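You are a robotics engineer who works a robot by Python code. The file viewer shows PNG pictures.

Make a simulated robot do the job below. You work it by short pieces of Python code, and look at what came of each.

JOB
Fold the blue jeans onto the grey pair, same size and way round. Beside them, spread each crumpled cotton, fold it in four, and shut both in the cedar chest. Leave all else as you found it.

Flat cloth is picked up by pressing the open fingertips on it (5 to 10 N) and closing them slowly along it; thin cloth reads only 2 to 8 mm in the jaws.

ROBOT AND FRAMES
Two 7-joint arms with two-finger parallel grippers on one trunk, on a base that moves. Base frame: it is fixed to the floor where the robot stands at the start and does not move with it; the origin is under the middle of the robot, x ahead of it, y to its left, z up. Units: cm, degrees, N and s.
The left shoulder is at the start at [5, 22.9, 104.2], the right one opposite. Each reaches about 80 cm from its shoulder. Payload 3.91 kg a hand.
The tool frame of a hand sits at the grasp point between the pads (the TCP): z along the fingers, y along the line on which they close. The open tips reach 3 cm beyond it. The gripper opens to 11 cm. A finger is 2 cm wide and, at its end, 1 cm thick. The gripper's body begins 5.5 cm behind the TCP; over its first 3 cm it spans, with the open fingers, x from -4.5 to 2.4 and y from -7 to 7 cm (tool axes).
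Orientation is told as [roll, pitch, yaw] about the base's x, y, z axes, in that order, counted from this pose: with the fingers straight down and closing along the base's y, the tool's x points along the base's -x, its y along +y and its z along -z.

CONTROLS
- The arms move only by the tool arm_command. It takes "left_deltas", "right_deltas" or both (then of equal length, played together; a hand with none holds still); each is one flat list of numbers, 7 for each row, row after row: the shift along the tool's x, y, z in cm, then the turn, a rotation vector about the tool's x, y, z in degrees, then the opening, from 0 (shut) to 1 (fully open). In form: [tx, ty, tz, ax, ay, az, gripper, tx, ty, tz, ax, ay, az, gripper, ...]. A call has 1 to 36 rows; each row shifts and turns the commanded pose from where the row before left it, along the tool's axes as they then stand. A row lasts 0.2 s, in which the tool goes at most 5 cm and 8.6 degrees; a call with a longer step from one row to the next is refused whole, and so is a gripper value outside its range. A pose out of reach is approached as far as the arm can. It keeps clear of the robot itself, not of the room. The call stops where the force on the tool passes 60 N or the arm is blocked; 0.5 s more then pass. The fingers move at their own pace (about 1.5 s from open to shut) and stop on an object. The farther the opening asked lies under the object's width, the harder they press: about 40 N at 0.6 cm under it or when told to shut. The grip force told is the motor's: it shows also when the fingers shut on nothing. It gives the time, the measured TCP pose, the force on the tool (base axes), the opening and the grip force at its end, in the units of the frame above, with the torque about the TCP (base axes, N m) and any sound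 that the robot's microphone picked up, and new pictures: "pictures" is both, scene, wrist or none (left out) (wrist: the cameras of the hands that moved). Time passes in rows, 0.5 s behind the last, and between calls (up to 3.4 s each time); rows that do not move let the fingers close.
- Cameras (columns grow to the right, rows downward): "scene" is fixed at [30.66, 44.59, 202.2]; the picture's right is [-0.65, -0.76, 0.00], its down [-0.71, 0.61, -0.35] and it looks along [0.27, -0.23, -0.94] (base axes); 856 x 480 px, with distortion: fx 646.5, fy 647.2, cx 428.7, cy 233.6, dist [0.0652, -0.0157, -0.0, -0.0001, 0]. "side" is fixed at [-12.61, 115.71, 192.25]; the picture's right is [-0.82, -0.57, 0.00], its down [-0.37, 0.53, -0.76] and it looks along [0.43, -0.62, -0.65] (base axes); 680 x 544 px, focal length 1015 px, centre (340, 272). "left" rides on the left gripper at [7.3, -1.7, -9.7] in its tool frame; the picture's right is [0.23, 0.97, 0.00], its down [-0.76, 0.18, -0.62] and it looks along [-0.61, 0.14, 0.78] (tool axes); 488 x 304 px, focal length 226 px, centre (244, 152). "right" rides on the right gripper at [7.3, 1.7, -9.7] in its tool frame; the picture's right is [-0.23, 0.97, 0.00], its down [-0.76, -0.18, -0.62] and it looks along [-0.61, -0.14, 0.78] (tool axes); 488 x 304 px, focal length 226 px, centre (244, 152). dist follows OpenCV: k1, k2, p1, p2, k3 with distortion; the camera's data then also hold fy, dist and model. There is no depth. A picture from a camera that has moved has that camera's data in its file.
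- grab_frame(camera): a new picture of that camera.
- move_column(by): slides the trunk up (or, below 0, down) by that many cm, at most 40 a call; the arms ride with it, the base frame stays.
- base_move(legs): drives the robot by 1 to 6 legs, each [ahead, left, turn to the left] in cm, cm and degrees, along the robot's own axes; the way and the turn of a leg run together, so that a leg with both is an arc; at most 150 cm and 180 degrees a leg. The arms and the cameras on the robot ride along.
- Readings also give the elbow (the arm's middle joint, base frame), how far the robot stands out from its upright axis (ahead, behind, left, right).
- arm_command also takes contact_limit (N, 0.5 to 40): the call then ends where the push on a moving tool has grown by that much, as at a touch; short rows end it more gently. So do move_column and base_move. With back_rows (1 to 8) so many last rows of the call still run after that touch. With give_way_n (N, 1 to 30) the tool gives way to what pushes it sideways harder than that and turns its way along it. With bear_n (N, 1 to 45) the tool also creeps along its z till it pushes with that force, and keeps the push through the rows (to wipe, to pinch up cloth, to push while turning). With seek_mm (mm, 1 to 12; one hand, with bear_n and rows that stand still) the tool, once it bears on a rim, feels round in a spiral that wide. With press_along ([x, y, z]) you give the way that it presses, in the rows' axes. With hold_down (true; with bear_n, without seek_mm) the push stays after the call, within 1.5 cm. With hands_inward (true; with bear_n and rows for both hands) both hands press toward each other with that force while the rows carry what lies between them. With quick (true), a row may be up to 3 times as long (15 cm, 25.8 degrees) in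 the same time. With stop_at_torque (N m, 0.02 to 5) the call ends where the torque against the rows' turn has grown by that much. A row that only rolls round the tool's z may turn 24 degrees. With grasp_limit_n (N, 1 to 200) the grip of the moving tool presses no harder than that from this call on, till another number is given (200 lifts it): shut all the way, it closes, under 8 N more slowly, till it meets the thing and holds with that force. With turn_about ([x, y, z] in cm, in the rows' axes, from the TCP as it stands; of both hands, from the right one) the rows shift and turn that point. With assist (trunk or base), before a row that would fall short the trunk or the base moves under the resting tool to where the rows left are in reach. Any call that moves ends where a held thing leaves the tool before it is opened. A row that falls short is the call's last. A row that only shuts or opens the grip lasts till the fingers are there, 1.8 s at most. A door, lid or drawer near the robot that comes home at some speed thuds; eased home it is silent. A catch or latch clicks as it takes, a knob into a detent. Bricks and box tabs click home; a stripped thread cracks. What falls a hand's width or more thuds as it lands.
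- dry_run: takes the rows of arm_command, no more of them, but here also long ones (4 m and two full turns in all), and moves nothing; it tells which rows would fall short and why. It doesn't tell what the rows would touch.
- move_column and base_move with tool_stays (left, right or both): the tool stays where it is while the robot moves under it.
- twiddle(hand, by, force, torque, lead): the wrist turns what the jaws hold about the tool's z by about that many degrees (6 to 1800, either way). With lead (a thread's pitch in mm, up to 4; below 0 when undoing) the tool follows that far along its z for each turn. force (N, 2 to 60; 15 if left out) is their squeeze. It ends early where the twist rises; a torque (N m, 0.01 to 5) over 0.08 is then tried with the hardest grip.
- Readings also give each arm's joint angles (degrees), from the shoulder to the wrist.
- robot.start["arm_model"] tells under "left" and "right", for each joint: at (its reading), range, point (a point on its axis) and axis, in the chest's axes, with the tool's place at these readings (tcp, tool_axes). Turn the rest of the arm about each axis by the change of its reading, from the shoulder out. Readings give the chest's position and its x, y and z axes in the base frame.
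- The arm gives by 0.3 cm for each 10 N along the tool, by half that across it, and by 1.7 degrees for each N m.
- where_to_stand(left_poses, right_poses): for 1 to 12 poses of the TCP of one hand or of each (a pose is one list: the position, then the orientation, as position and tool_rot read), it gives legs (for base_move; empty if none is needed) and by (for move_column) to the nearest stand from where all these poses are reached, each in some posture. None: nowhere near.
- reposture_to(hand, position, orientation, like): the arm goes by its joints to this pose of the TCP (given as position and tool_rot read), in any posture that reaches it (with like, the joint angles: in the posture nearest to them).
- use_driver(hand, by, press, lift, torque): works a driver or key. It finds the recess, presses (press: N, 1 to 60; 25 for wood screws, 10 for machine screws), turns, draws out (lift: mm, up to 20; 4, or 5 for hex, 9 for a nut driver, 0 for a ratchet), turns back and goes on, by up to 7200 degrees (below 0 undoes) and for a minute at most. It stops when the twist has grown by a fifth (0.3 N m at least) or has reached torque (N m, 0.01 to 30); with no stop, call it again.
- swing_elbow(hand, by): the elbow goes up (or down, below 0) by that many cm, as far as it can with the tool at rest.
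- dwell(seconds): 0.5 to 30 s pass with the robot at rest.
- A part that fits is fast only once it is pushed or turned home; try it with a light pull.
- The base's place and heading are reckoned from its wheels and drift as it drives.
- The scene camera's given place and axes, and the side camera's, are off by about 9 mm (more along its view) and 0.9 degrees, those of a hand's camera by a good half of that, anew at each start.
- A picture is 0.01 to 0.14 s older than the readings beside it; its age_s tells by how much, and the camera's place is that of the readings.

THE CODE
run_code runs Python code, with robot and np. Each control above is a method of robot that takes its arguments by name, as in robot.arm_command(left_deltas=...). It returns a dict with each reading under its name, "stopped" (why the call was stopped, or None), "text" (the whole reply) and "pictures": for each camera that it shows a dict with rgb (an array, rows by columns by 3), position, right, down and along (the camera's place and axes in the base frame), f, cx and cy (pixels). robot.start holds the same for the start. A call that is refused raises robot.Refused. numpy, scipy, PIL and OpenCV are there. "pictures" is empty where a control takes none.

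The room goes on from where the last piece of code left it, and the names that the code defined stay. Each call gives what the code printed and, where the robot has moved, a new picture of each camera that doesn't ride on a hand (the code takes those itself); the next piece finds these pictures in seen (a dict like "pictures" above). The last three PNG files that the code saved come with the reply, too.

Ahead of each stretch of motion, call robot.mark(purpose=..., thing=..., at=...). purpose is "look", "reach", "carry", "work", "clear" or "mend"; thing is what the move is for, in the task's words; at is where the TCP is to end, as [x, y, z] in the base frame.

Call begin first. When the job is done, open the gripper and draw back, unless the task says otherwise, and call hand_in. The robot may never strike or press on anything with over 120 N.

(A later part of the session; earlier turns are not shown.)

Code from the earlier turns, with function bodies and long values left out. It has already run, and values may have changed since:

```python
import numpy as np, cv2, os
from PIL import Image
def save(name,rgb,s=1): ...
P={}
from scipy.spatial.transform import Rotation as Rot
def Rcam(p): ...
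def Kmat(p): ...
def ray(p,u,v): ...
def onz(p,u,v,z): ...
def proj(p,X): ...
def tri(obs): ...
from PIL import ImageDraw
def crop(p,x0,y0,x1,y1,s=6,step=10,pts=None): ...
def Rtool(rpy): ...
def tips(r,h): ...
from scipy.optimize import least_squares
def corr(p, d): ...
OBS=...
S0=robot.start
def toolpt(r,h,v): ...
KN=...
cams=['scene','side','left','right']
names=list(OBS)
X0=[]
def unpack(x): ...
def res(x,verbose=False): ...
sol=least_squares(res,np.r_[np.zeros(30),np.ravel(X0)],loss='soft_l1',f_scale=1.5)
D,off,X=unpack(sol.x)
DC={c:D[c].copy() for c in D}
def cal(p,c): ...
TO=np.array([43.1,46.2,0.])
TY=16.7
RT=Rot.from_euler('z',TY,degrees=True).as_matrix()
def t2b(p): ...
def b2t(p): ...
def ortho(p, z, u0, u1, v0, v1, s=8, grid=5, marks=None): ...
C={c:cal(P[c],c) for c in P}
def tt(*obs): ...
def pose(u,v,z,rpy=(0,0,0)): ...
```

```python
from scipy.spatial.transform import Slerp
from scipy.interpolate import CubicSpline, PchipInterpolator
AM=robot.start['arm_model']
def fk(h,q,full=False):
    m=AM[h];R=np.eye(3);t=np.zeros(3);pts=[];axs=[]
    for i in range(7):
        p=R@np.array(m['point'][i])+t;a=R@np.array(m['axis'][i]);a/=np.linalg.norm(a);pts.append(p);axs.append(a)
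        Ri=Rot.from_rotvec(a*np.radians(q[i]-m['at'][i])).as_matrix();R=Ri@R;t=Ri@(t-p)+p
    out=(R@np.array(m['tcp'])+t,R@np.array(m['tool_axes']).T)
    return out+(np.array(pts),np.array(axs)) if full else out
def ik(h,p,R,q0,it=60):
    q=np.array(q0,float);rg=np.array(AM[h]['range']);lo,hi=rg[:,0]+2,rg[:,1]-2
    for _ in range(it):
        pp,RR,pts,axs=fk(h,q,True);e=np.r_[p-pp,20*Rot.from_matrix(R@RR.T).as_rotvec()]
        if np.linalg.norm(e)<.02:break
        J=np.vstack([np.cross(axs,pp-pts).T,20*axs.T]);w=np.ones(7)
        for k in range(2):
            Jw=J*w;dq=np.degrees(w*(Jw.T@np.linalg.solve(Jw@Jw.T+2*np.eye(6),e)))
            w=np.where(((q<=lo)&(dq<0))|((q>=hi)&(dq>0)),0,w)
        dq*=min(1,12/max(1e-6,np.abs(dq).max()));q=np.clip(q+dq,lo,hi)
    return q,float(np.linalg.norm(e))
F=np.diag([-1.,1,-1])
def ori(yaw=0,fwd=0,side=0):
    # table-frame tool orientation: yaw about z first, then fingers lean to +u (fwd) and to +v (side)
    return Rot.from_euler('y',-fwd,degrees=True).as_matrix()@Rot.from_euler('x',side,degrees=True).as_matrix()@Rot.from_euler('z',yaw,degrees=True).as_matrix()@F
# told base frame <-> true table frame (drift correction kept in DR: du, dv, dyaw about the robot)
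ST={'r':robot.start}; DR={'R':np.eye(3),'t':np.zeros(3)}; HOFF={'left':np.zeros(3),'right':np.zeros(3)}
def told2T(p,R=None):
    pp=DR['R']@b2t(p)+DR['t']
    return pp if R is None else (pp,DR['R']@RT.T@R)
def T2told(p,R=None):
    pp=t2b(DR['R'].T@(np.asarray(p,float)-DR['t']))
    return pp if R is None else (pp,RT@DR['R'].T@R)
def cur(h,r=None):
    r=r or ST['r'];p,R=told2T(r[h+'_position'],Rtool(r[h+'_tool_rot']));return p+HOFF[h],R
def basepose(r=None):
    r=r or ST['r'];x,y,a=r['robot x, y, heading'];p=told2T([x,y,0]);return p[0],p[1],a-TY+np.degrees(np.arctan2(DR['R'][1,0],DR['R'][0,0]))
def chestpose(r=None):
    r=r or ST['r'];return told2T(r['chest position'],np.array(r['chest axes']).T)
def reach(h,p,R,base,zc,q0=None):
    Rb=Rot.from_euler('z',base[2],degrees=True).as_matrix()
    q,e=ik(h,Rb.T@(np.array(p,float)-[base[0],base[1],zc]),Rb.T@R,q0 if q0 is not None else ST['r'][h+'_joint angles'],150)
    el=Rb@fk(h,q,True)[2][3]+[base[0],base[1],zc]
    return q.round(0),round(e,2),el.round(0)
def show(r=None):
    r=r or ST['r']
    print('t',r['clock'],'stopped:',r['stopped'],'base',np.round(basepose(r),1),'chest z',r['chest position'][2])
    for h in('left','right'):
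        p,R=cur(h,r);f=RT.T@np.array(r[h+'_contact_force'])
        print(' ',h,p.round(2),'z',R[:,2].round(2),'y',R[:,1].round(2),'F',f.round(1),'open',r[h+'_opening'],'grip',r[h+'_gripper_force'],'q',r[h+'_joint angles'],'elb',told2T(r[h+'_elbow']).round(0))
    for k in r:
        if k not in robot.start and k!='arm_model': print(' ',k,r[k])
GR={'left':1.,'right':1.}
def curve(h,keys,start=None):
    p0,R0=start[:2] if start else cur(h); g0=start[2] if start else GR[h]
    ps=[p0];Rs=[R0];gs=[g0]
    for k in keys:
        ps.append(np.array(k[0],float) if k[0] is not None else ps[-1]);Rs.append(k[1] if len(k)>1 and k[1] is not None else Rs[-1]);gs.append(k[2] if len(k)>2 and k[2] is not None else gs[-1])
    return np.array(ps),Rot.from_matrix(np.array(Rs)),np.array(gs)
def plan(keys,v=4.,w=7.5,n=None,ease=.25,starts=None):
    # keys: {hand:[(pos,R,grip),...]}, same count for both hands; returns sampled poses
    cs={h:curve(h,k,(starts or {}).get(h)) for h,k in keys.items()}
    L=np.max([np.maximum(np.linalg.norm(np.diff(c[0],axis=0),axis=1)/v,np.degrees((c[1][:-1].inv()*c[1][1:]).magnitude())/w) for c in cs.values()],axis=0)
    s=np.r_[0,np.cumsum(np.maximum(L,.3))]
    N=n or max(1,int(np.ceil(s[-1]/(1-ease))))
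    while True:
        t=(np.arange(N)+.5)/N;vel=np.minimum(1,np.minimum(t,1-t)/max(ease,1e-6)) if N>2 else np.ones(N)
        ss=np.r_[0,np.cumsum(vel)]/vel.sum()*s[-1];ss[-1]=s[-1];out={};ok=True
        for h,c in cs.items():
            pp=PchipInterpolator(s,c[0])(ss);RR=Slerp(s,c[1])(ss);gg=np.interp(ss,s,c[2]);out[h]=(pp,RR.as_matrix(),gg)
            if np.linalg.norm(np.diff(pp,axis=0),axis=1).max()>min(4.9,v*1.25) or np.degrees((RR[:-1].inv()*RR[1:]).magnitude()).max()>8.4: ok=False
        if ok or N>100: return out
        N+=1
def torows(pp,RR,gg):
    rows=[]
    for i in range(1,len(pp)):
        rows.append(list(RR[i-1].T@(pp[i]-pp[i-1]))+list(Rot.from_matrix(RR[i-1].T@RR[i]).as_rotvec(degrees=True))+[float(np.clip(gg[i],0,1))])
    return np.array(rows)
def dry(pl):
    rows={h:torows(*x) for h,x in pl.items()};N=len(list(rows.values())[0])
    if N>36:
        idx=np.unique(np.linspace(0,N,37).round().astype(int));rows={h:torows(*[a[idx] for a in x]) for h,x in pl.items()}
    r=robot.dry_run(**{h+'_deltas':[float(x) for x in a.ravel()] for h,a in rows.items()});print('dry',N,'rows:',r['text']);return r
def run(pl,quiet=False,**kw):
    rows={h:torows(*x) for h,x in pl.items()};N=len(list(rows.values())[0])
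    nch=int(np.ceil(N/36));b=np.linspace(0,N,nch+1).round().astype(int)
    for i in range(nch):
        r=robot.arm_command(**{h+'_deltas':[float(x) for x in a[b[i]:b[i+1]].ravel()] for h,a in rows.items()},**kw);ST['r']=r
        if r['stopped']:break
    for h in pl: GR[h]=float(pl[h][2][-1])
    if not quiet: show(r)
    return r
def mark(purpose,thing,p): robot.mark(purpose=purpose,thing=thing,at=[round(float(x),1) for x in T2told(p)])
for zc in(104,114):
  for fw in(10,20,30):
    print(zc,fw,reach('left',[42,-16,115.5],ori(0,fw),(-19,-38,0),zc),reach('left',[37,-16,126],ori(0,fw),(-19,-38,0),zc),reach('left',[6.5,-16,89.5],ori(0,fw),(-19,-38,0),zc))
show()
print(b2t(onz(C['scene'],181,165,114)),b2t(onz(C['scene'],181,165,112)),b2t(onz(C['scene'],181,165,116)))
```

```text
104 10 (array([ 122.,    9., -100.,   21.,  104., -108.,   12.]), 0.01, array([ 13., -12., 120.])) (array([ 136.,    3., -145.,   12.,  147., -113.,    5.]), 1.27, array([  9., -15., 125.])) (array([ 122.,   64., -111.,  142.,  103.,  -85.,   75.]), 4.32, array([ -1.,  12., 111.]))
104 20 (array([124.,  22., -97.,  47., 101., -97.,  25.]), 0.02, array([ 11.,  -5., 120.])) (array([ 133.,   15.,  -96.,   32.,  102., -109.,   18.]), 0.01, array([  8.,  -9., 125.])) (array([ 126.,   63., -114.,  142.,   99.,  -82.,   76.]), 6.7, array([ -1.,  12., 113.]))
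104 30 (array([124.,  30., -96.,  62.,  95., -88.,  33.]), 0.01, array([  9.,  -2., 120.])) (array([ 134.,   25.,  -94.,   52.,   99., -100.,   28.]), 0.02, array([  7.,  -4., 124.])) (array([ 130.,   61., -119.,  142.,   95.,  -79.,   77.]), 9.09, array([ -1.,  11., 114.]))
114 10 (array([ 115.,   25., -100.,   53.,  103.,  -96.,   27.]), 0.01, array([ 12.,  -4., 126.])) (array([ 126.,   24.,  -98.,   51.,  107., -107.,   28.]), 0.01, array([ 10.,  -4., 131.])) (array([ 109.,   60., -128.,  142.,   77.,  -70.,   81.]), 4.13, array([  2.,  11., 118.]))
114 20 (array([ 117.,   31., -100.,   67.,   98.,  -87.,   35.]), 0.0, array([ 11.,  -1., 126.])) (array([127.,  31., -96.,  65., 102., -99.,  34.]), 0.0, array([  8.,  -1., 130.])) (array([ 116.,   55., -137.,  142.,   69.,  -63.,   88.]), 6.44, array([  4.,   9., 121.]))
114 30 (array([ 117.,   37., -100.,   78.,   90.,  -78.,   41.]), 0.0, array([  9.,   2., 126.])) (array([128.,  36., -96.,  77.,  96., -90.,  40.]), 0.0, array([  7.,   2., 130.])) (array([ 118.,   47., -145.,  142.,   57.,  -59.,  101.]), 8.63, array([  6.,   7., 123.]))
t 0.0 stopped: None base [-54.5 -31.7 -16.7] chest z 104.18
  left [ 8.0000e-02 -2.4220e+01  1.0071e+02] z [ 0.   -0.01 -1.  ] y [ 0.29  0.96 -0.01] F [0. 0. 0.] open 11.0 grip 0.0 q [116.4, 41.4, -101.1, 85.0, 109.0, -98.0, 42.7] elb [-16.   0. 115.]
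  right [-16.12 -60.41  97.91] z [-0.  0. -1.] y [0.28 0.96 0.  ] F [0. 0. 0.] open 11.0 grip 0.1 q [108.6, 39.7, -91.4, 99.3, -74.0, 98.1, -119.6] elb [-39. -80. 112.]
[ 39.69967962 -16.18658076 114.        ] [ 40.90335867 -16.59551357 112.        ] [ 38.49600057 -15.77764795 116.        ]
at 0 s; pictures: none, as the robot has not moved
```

```python
def drive(u,v,a,**kw):
    u0,v0,a0=basepose();th=a-a0
    d=Rot.from_euler('z',-(a0+th/2),degrees=True).as_matrix()[:2,:2]@np.array([u-u0,v-v0])
    if abs(th)>.01: d/=np.sin(np.radians(th/2))/np.radians(th/2)
    r=robot.base_move(legs=[[float(d[0]),float(d[1]),float(th)]],**kw);ST['r']=r;show(r);return r
def rel(p,R,base):
    # table pose wanted once the robot stands at base -> table pose to take now
    u0,v0,a0=basepose();Q=Rot.from_euler('z',a0-base[2],degrees=True).as_matrix()
    return Q@(np.array(p,float)-[base[0],base[1],0])+[u0,v0,0],Q@R
def snap(*cs):
    out={}
    for c in cs:
        p=robot.grab_frame(camera=c)['pictures'][c];out[c]=tocam(p,c)
    return out
def tocam(p,c):
    q=cal(p,c)
    if c in('left','right'):
        pos,R=told2T(q['position'],Rcam(q).T);q['position']=t2b(pos+HOFF[c]);q['right'],q['down'],q['along']=(RT@R).T
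    return q
B1=(-19.5,-59,0)
mark('reach','cedar chest lid knob',[38,-17,125])
ST['r']=robot.move_column(by=10)
p,R=rel([38,-17,125],ori(0,22),B1)
pl=plan({'left':[(p,R,.55)]});dry(pl);run(pl)
drive(*B1)
S=snap('scene','side','left','right')
save('c.png',np.vstack([S['left']['rgb'],S['right']['rgb']]),2)
```

```text
dry 9 rows: every row is in reach
t 4.4 stopped: None base [-54.5 -31.7 -16.7] chest z 114.2
  left [ 12.69  -8.01 125.1 ] z [ 0.36 -0.11 -0.93] y [0.29 0.96 0.  ] F [ 0.   0.  -0.1] open 5.96 grip 0.0 q [125.4, 44.0, -97.5, 49.6, 96.1, -97.8, 5.4] elb [-19.   2. 128.]
  right [-16.1  -60.43 107.91] z [-0.  0. -1.] y [0.28 0.96 0.  ] F [ 0.3 -0.3  0.1] open 11.0 grip 0.0 q [108.7, 39.7, -91.5, 99.3, -73.9, 98.0, -119.6] elb [-39. -80. 122.]
  left joints allow a turn about the tool's z of [170.0, -160.0]
t 7.2 stopped: None base [-19.4 -59.1   0.6] chest z 114.19
  left [ 37.76 -16.27 125.12] z [ 0.37  0.   -0.93] y [-0.01  1.    0.  ] F [0.  0.1 0. ] open 5.96 grip 0.0 q [125.4, 44.1, -97.5, 49.9, 96.1, -97.8, 5.5] elb [  5. -16. 128.]
  right [ 25.63 -74.83 107.95] z [-0. -0. -1.] y [-0.01  1.    0.  ] F [-0.1  0.4  0.1] open 11.0 grip 0.1 q [108.7, 39.7, -91.5, 99.3, -73.9, 98.1, -119.6] elb [  10. -100.  122.]
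at 7 s; pictures: scene, side, c.png
```

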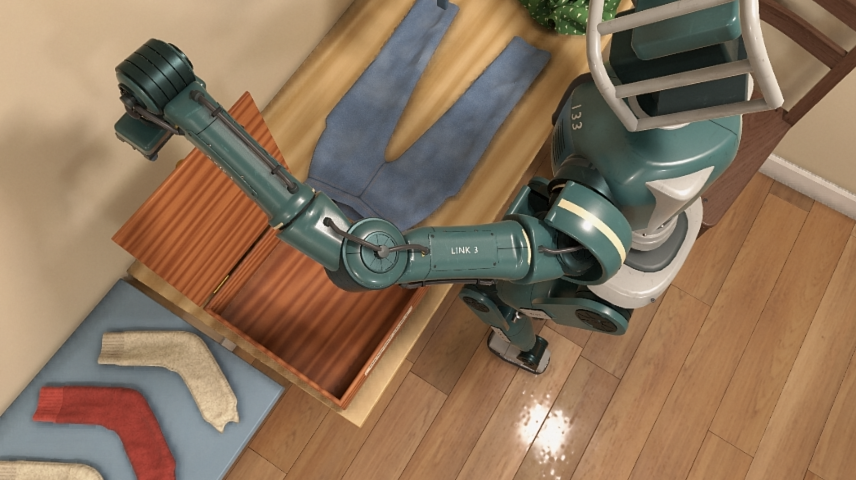

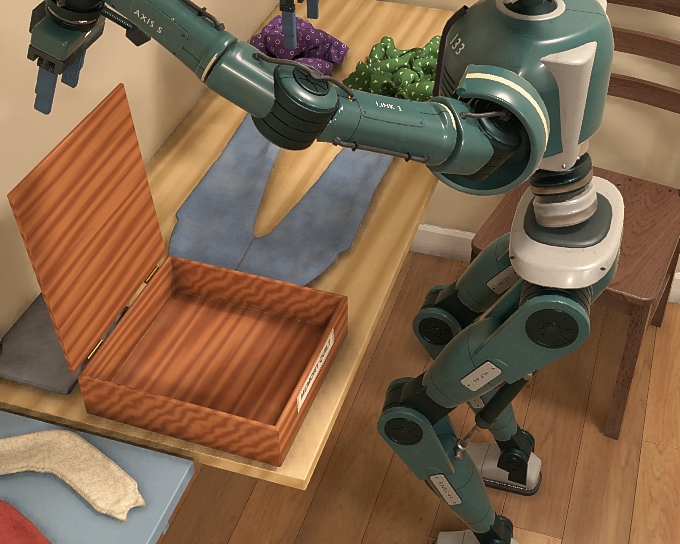

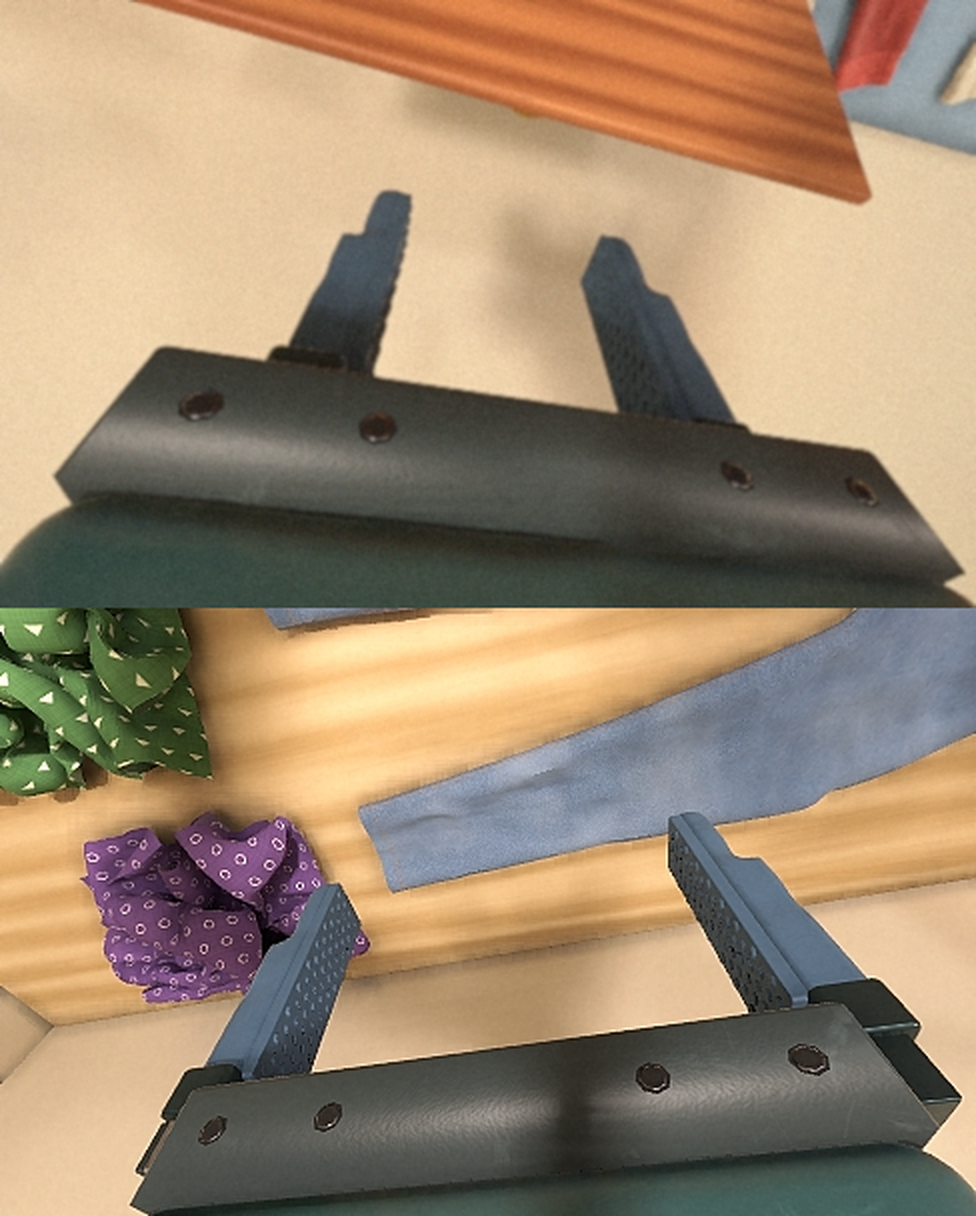

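```python
def tipT(h,r=None):
    r=r or ST['r'];p,R=cur(h,r);o=r[h+'_opening']/2
    return np.array([p+R@np.array([x,s*(o+y),3]) for s in(1,-1) for x in(1,-1) for y in (0,1)])
crop(S['side'],0,0,140,130,8,pts=proj(S['side'],t2b(tipT('left')))).save('a.png')
lid=np.array([[38.7,-1.8,116.9],[37.7,-30.7,116.9],[38.2,-16.25,116.9]])
crop(S['left'],200,0,460,130,5,pts=proj(S['left'],t2b(lid))).save('b.png')
ortho(S['right'],78.2,15,60,-135,-40,14).save('c.png')
print(b2t(S['left']['position']))
for z in(111,112,113,114,115,116,117): print(z,b2t(onz(S['left'],264,57.5,z)).round(1),b2t(onz(C['scene'],177.3,161.3,z)).round(1))
```

```text
[ 27.52876674 -18.53350803 131.5480317 ]
111 [ 42.3 -14.6 111. ] [ 42.4 -17.  111. ]
112 [ 41.6 -14.8 112. ] [ 41.8 -16.8 112. ]
113 [ 40.9 -15.  113. ] [ 41.2 -16.6 113. ]
114 [ 40.2 -15.2 114. ] [ 40.5 -16.4 114. ]
115 [ 39.5 -15.4 115. ] [ 39.9 -16.2 115. ]
116 [ 38.7 -15.6 116. ] [ 39.3 -16.  116. ]
117 [ 38.  -15.8 117. ] [ 38.7 -15.7 117. ]
at 7 s; pictures: a.png, b.png, c.png
```

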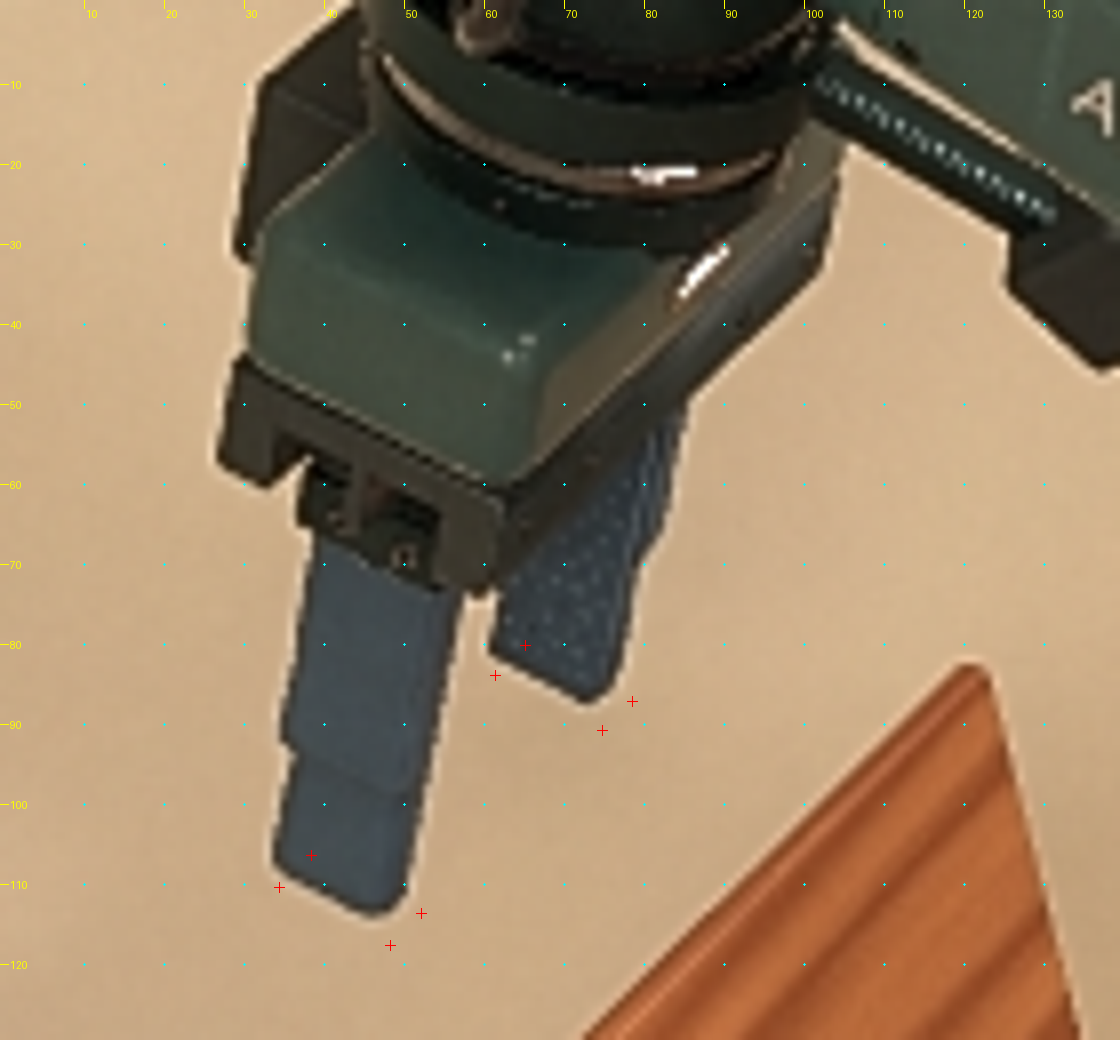

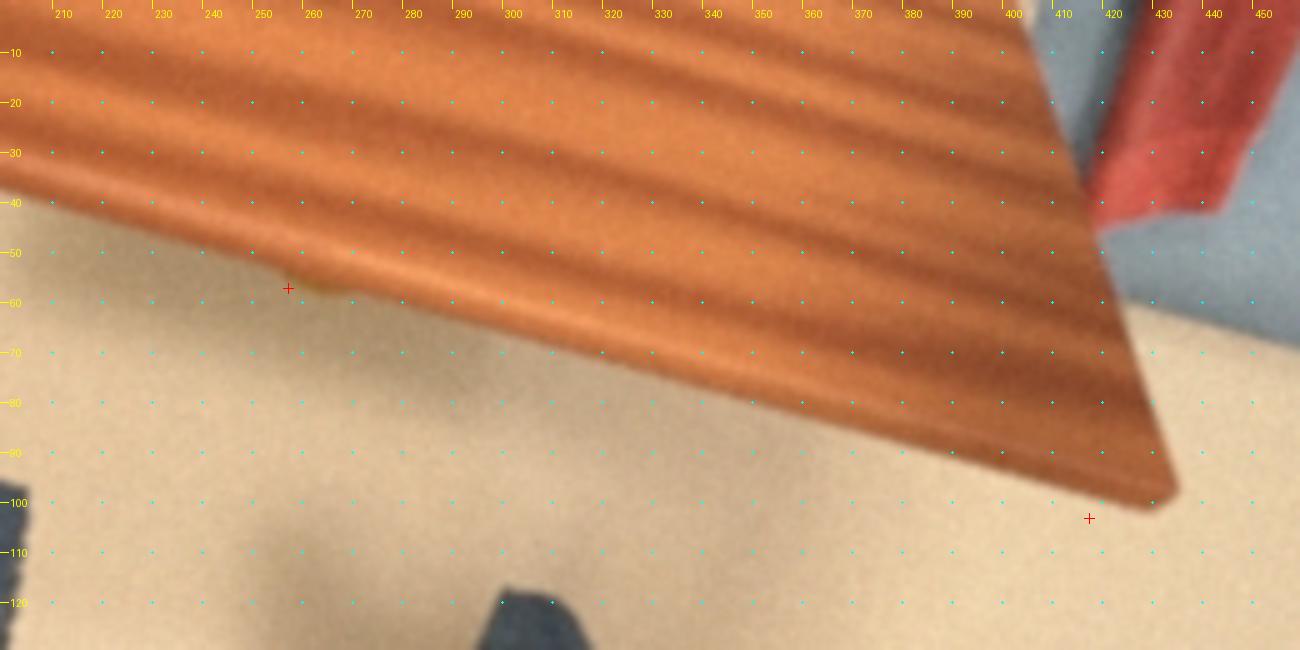

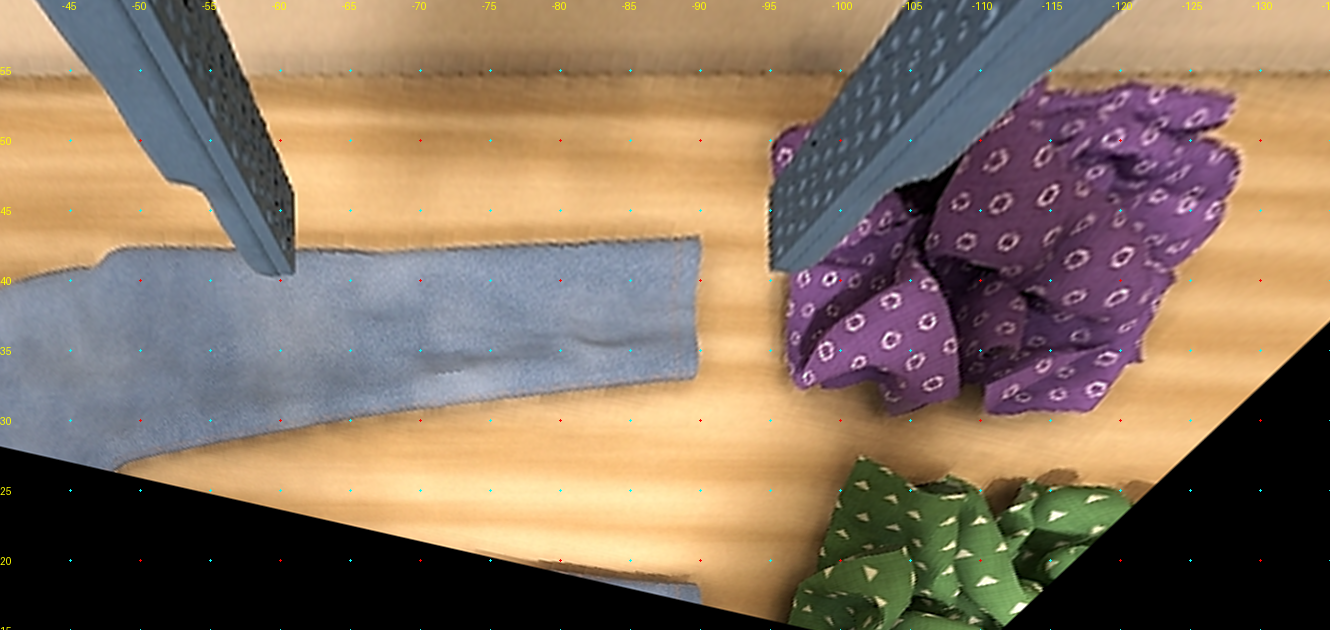

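```python
HOFF['left']=np.array([0,-.8,0.])
for zc in (114,120,123): print(reach('left',[40.5,-16.3,115.3],ori(0,2,4),basepose(),zc),reach('left',[40.6,-16.6,121],ori(0,2,4),basepose(),zc))
mark('reach','cedar chest lid knob',[40.6,-16.6,121])
ST['r']=robot.move_column(by=9,tool_stays='left')
pl=plan({'left':[([40.8,-16.6,121.3],ori(0,2,4),.45)]});dry(pl);run(pl)
S=snap('scene','side','left')
crop(S['left'],120,0,400,200,5).save('a.png')
```

```text
(array([ 112.,   25., -104.,   17.,   96., -105.,  -11.]), 0.01, array([ 12., -24., 125.])) (array([ 116.,   18., -104.,    4.,   93., -109.,  -17.]), 1.6, array([ 13., -28., 127.]))
(array([ 109.,   35., -103.,   36.,   97.,  -99.,   -1.]), 0.0, array([ 10., -20., 128.])) (array([ 112.,   26., -104.,   19.,   96., -105.,   -9.]), 0.01, array([ 12., -24., 130.]))
(array([ 107.,   37., -104.,   41.,   97.,  -96.,    2.]), 0.0, array([ 10., -19., 130.])) (array([ 111.,   32., -103.,   30.,   97., -102.,   -3.]), 0.01, array([ 11., -21., 132.]))
dry 4 rows: every row is in reach
t 10.4 stopped: None base [-19.3 -59.1   0.6] chest z 123.16
  left [ 40.73 -16.62 121.42] z [ 0.04  0.07 -1.  ] y [0.   1.   0.07] F [ 0.   0.  -0.1] open 5.12 grip 0.1 q [110.3, 30.7, -102.2, 26.7, 95.6, -102.5, -6.1] elb [ 11. -22. 132.]
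  right [ 25.72 -74.87 116.94] z [-0. -0. -1.] y [-0.01  1.   -0.  ] F [0.1 0.2 0. ] open 11.0 grip 0.0 q [108.7, 39.7, -91.4, 99.3, -74.0, 98.1, -119.6] elb [  10. -100.  131.]
  left joints allow a turn about the tool's z of [160.0, -180.0]
at 10 s; pictures: scene, side, a.png
```

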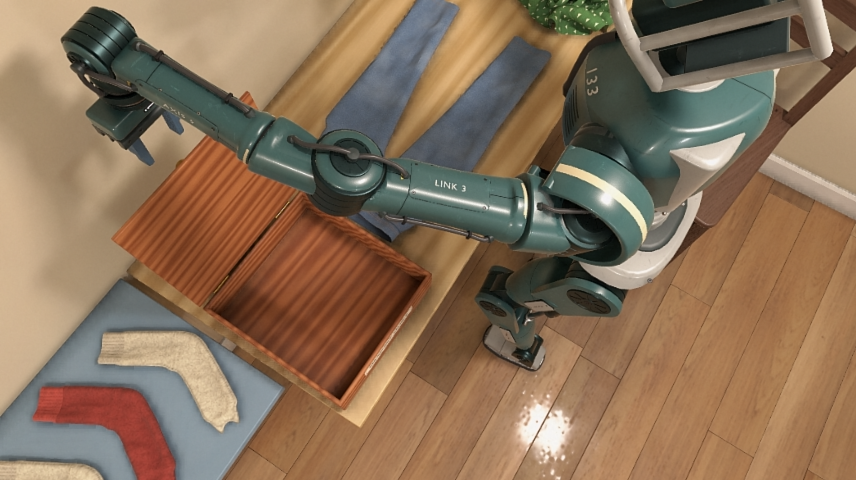

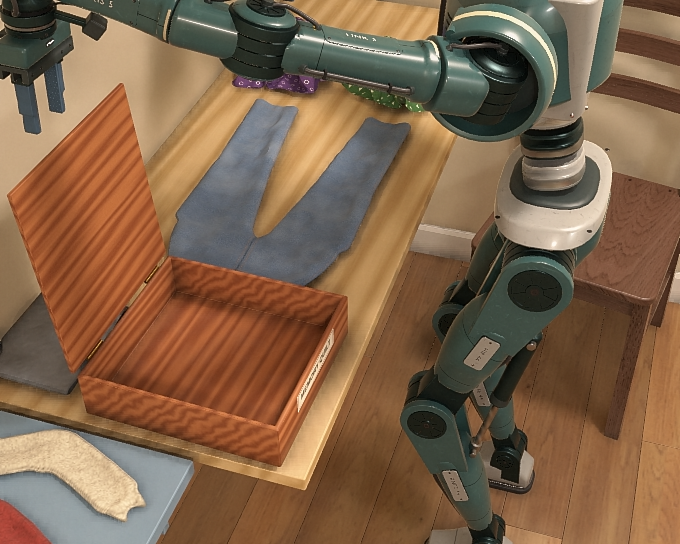

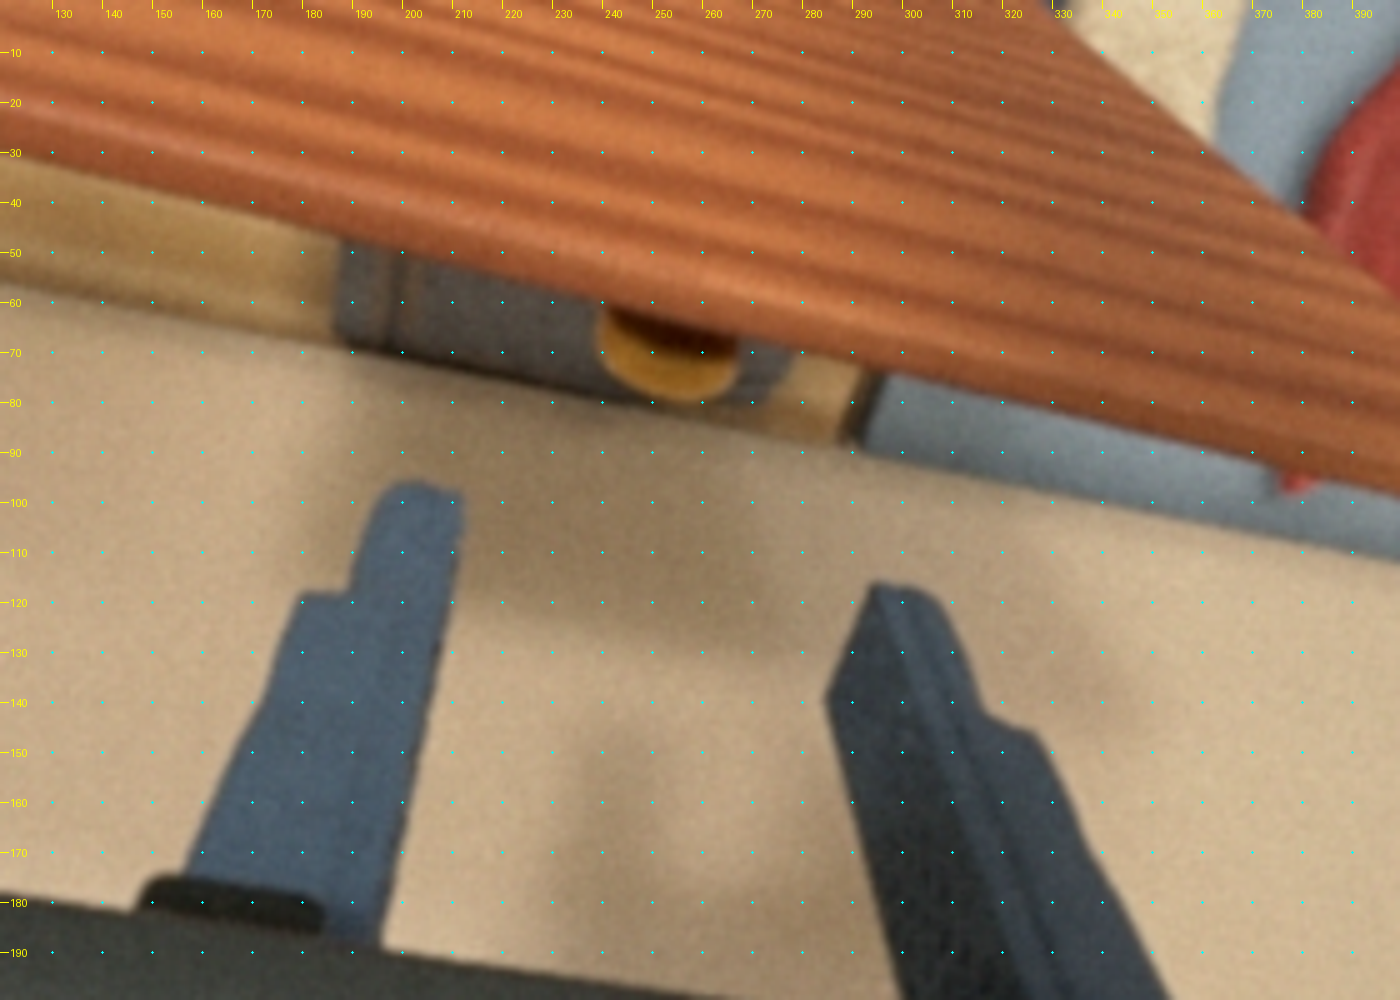

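```python
L2=S['left']
print(b2t(L2['position']))
for z in(112,113,114,115,116,116.9): print(z,b2t(onz(L2,253,70,z)).round(2),b2t(onz(L2,252,79.5,z)).round(2),'w',np.linalg.norm(onz(L2,239,67,z)-onz(L2,267,73,z)).round(2))
print('edge',[b2t(onz(L2,*uv,116.9)).round(2) for uv in[(120,30.5),(187,46.5),(293,72.5),(400,98.5)]])
print('grey',[b2t(onz(L2,*uv,79.)).round(1) for uv in[(187,50),(186.5,66),(198,58),(272,80),(278,71)]],'table',[b2t(onz(L2,*uv,77.6)).round(1) for uv in[(120,56),(288,88)]])
```

```text
[ 33.32808759 -19.44614939 130.76153175]
112 [ 39.94 -15.88 112.  ] [ 40.76 -15.75 112.  ] w 2.44
113 [ 39.59 -16.07 113.  ] [ 40.36 -15.95 113.  ] w 2.31
114 [ 39.24 -16.26 114.  ] [ 39.97 -16.15 114.  ] w 2.18
115 [ 38.88 -16.45 115.  ] [ 39.57 -16.34 115.  ] w 2.05
116 [ 38.53 -16.64 116.  ] [ 39.17 -16.54 116.  ] w 1.92
116.9 [ 38.21 -16.81 116.9 ] [ 38.82 -16.72 116.9 ] w 1.8
edge [array([ 37.63, -24.38, 116.9 ]), array([ 37.69, -20.85, 116.9 ]), array([ 37.84, -14.29, 116.9 ]), array([ 38.02,  -6.06, 116.9 ])]
grey [array([ 50.3, -24.6,  79. ]), array([ 53.8, -24.5,  79. ]), array([ 51.5, -22.2,  79. ]), array([53. , -4.5, 79. ]), array([50.6, -3.8, 79. ])] table [array([ 55.1, -38.9,  77.6]), array([54.7,  0.6, 77.6])]
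at 10 s; pictures: none, as the robot has not moved
```

```python
def grip(h,g,n=1,**kw):
    hs=[h] if isinstance(h,str) else h
    r=robot.arm_command(**{k+'_deltas':[0,0,0,0,0,0,g]*n for k in hs},**kw);ST['r']=r
    for k in hs: GR[k]=g
    show(r);return r
KN0=np.array([39.45,-16.2,113.6]);R0=ori(0,1,3)
tgt=KN0-R0[:,2]*1.9
mark('reach','cedar chest lid knob',tgt)
pl=plan({'left':[([39.6,-16.5,119.8],R0,.42),(tgt,R0,.36)]},v=1.6);dry(pl);r=run(pl,contact_limit=6)
if not r['stopped']: grip('left',0,grasp_limit_n=12)
S=snap('left');crop(S['left'],120,0,400,200,4).save('a.png')
```

```text
dry 6 rows: every row is in reach
t 13.4 stopped: None base [-19.3 -59.1   0.6] chest z 123.17
  left [ 39.49 -16.32 115.51] z [ 0.02  0.06 -1.  ] y [-0.    1.    0.06] F [-0.2 -0.2  0.2] open 4.0 grip 0.0 q [107.1, 39.9, -103.8, 43.6, 97.4, -96.7, 2.2] elb [  9. -17. 130.]
  right [ 25.73 -74.88 116.93] z [-0. -0. -1.] y [-0.01  1.    0.  ] F [-0.2  0.2 -0.1] open 11.0 grip 0.2 q [108.7, 39.7, -91.4, 99.3, -73.9, 98.1, -119.6] elb [  10. -100.  131.]
  left joints allow a turn about the tool's z of [170.0, -170.0]
t 15.2 stopped: None base [-19.3 -59.1   0.6] chest z 123.17
  left [ 39.48 -16.36 115.47] z [ 0.02  0.06 -1.  ] y [-0.    1.    0.06] F [ 0.3 -2.  -0.1] open 2.16 grip 10.0 q [107.2, 40.1, -103.8, 43.9, 97.4, -96.6, 2.3] elb [  9. -17. 130.]
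  right [ 25.73 -74.9  116.93] z [-0. -0. -1.] y [-0.01  1.    0.  ] F [ 0.1 -0.   0.1] open 11.0 grip 0.0 q [108.7, 39.7, -91.4, 99.3, -73.9, 98.1, -119.6] elb [  10. -100.  131.]
  left_mean force [0.05, -0.44, 0.08]
  right_mean force [-0.04, 0.11, 0.07]
  left joints allow a turn about the tool's z of [170.0, -170.0]
at 15 s; pictures: scene, side, a.png
```

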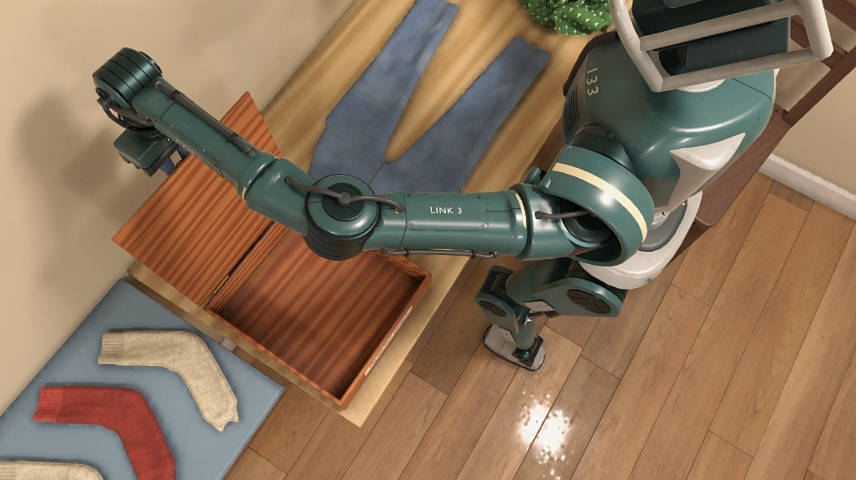

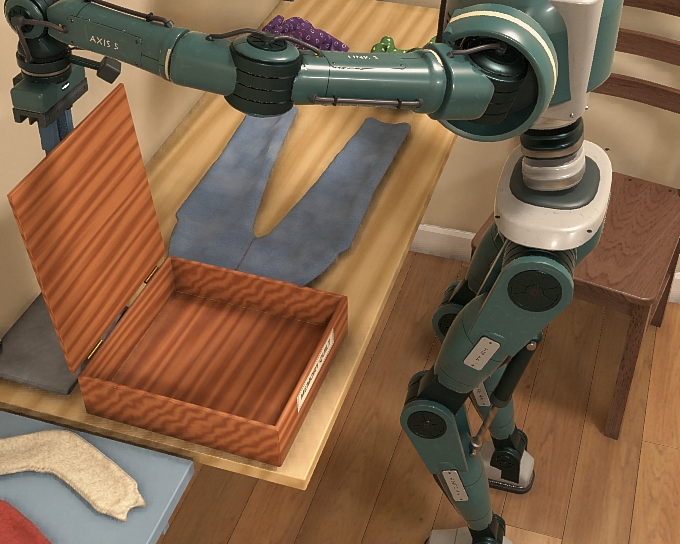

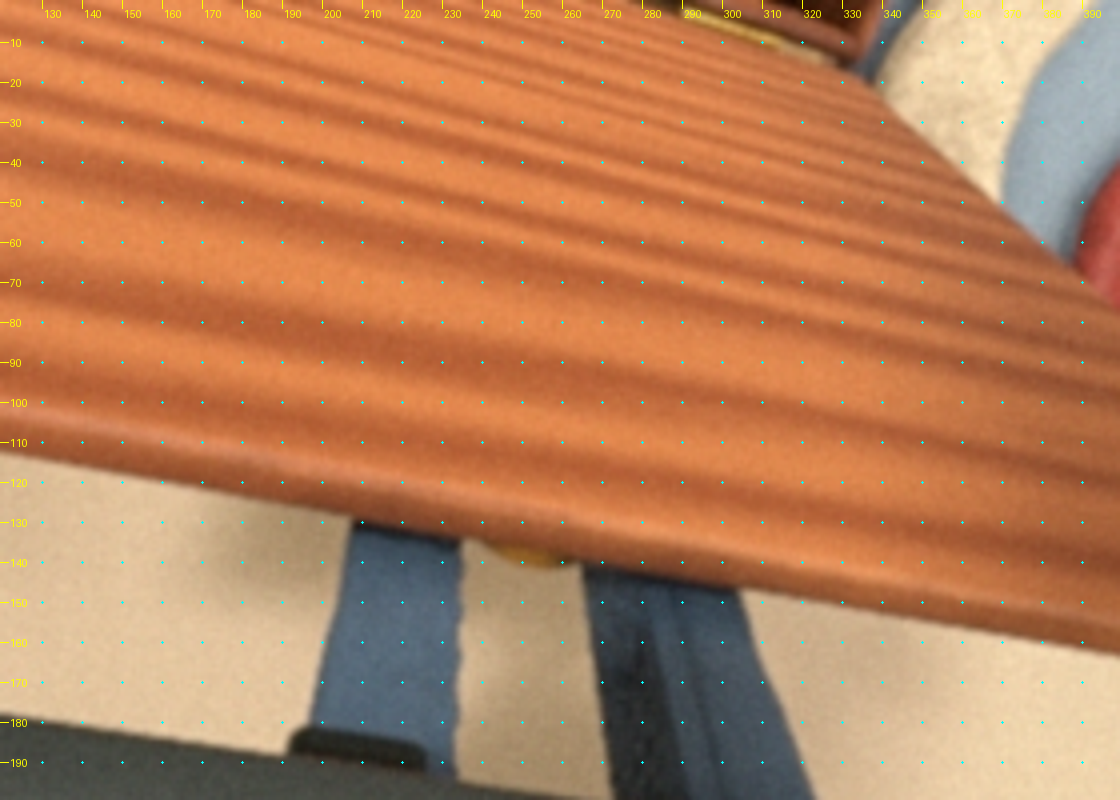

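```python
HG=np.array([34.65,-16.1,85.7]);HAX=np.array([np.sin(np.radians(1.4)),np.cos(np.radians(1.4)),0])
p,R=cur('left');KN0=p+R[:,2]*1.9
def knob(a): return HG+Rot.from_rotvec(-HAX*np.radians(a)).apply(KN0-HG)   # a: degrees shut from the open stop
def arckeys(angs,Rf,g=0): return [(knob(a)-Rf(a)[:,2]*1.9,Rf(a),g) for a in angs]
print(knob(95))
Rf=lambda a: ori(-1.4*min(1,a/40),1,3*max(0,1-a/40))
pl=plan({'left':arckeys(np.linspace(5,92,14),Rf)},v=2.6);dry(pl)
mark('work','cedar chest lid, lowered to clear the grey pair',knob(95)+[0,0,1.9])
pl=plan({'left':arckeys(np.linspace(5,50,8),Rf)},v=2.6);r=run(pl)
S=snap('left');crop(S['left'],120,0,400,200,4).save('a.png')
```

```text
[  6.46533417 -15.43844211  88.12372661]
dry 24 rows: every row is in reach
t 18.1 stopped: None base [-19.3 -59.1   0.6] chest z 123.12
  left [ 16.44 -15.71 109.21] z [ 0.02 -0.   -1.  ] y [ 0.02  1.   -0.  ] F [ 2.5 -1.6 -4.6] open 2.16 grip 9.7 q [111.8, 88.4, -102.7, 111.8, 93.7, -97.3, 22.2] elb [-12.  -5. 124.]
  right [ 25.77 -74.87 116.92] z [-0. -0. -1.] y [-0.01  1.    0.  ] F [0.  0.1 0.4] open 11.0 grip 0.0 q [108.7, 39.7, -91.3, 99.2, -73.9, 98.2, -119.6] elb [  10. -100.  131.]
  left joints allow a turn about the tool's z of [190.0, -150.0]
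at 18 s; pictures: scene, side, a.png
```

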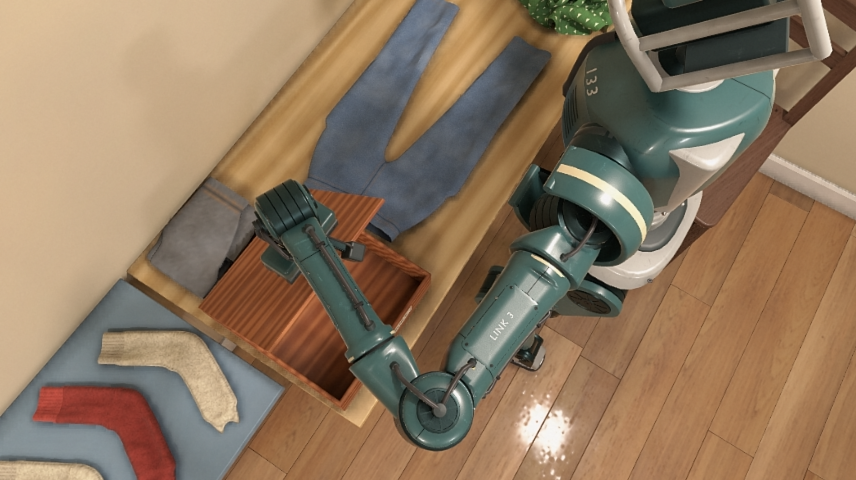

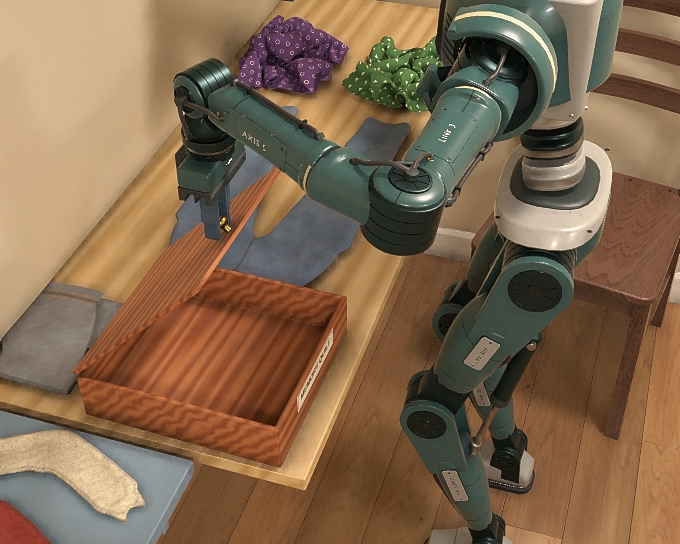

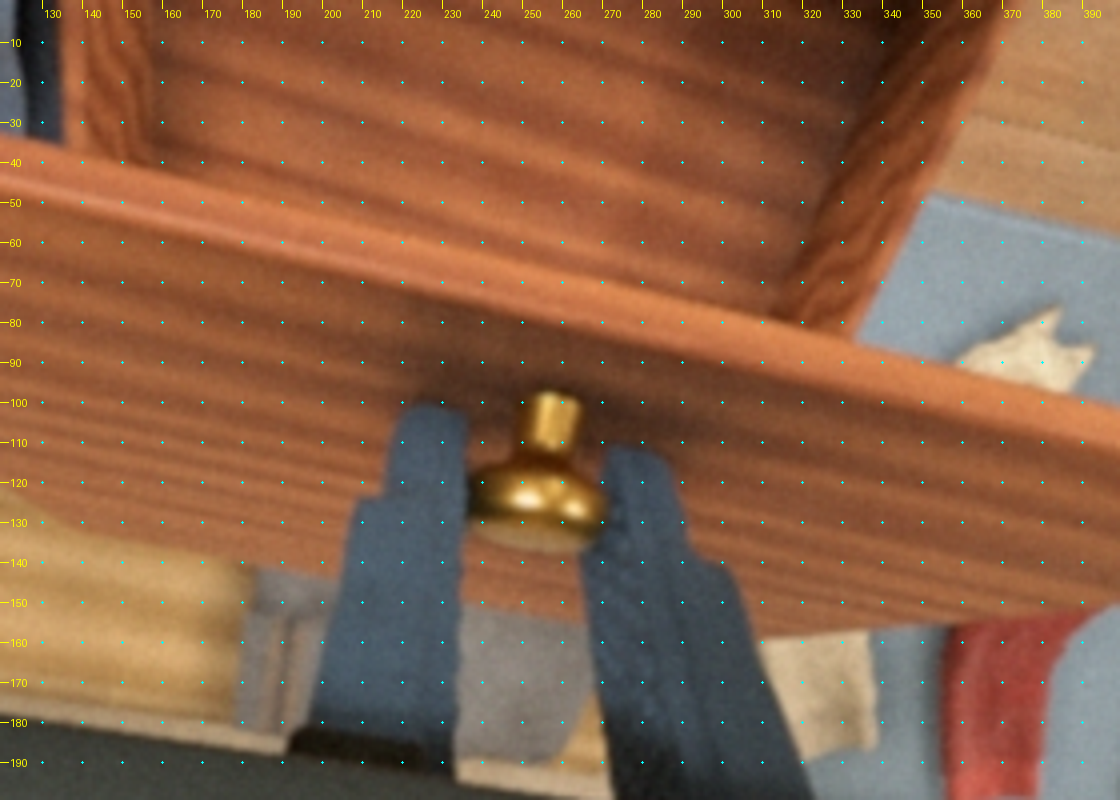

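```python
pl=plan({'left':arckeys(np.linspace(56,91,6),Rf)},v=2.6);r=run(pl)
pl=plan({'left':arckeys([93,95.3],Rf)},v=.6);r=run(pl,contact_limit=4)
S=snap('left','scene','side');crop(S['left'],120,0,400,200,4).save('a.png')
ortho(S['scene'],79,33,60,-32,4,30,grid=2).save('b.png')
ortho(S['side'],79,33,60,-32,4,30,grid=2).save('c.png')
```

```text
t 20.7 stopped: None base [-19.3 -59.1   0.6] chest z 123.25
  left [  6.6  -15.39  91.97] z [ 0.02 -0.   -1.  ] y [ 0.03  1.   -0.  ] F [-0.9 -0.  -1.6] open 2.16 grip 10.6 q [100.5, 104.7, -124.5, 124.0, 73.2, -70.4, 20.9] elb [-21.  -6. 121.]
  right [ 25.73 -74.87 116.93] z [-0. -0. -1.] y [-0.01  1.    0.  ] F [ 0.1  0.2 -0.1] open 11.0 grip 0.1 q [108.6, 39.7, -91.4, 99.4, -74.0, 98.0, -119.6] elb [  10. -100.  131.]
  left joints allow a turn about the tool's z of [190.0, -150.0]
t 22.3 stopped: None base [-19.3 -59.1   0.6] chest z 123.25
  left [  6.35 -15.42  89.87] z [ 0.02 -0.   -1.  ] y [0.02 1.   0.  ] F [-1.9  1.7 -1.5] open 2.16 grip 9.5 q [98.5, 102.6, -127.5, 122.4, 71.2, -65.8, 22.8] elb [-20.  -5. 121.]
  right [ 25.72 -74.85 116.95] z [-0. -0. -1.] y [-0.01  1.    0.  ] F [ 0.3  0.3 -0.1] open 11.0 grip 0.0 q [108.6, 39.7, -91.4, 99.4, -74.0, 98.0, -119.6] elb [  10. -100.  131.]
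  left joints allow a turn about the tool's z of [190.0, -150.0]
at 22 s; pictures: scene, side, a.png, b.png, c.png
```

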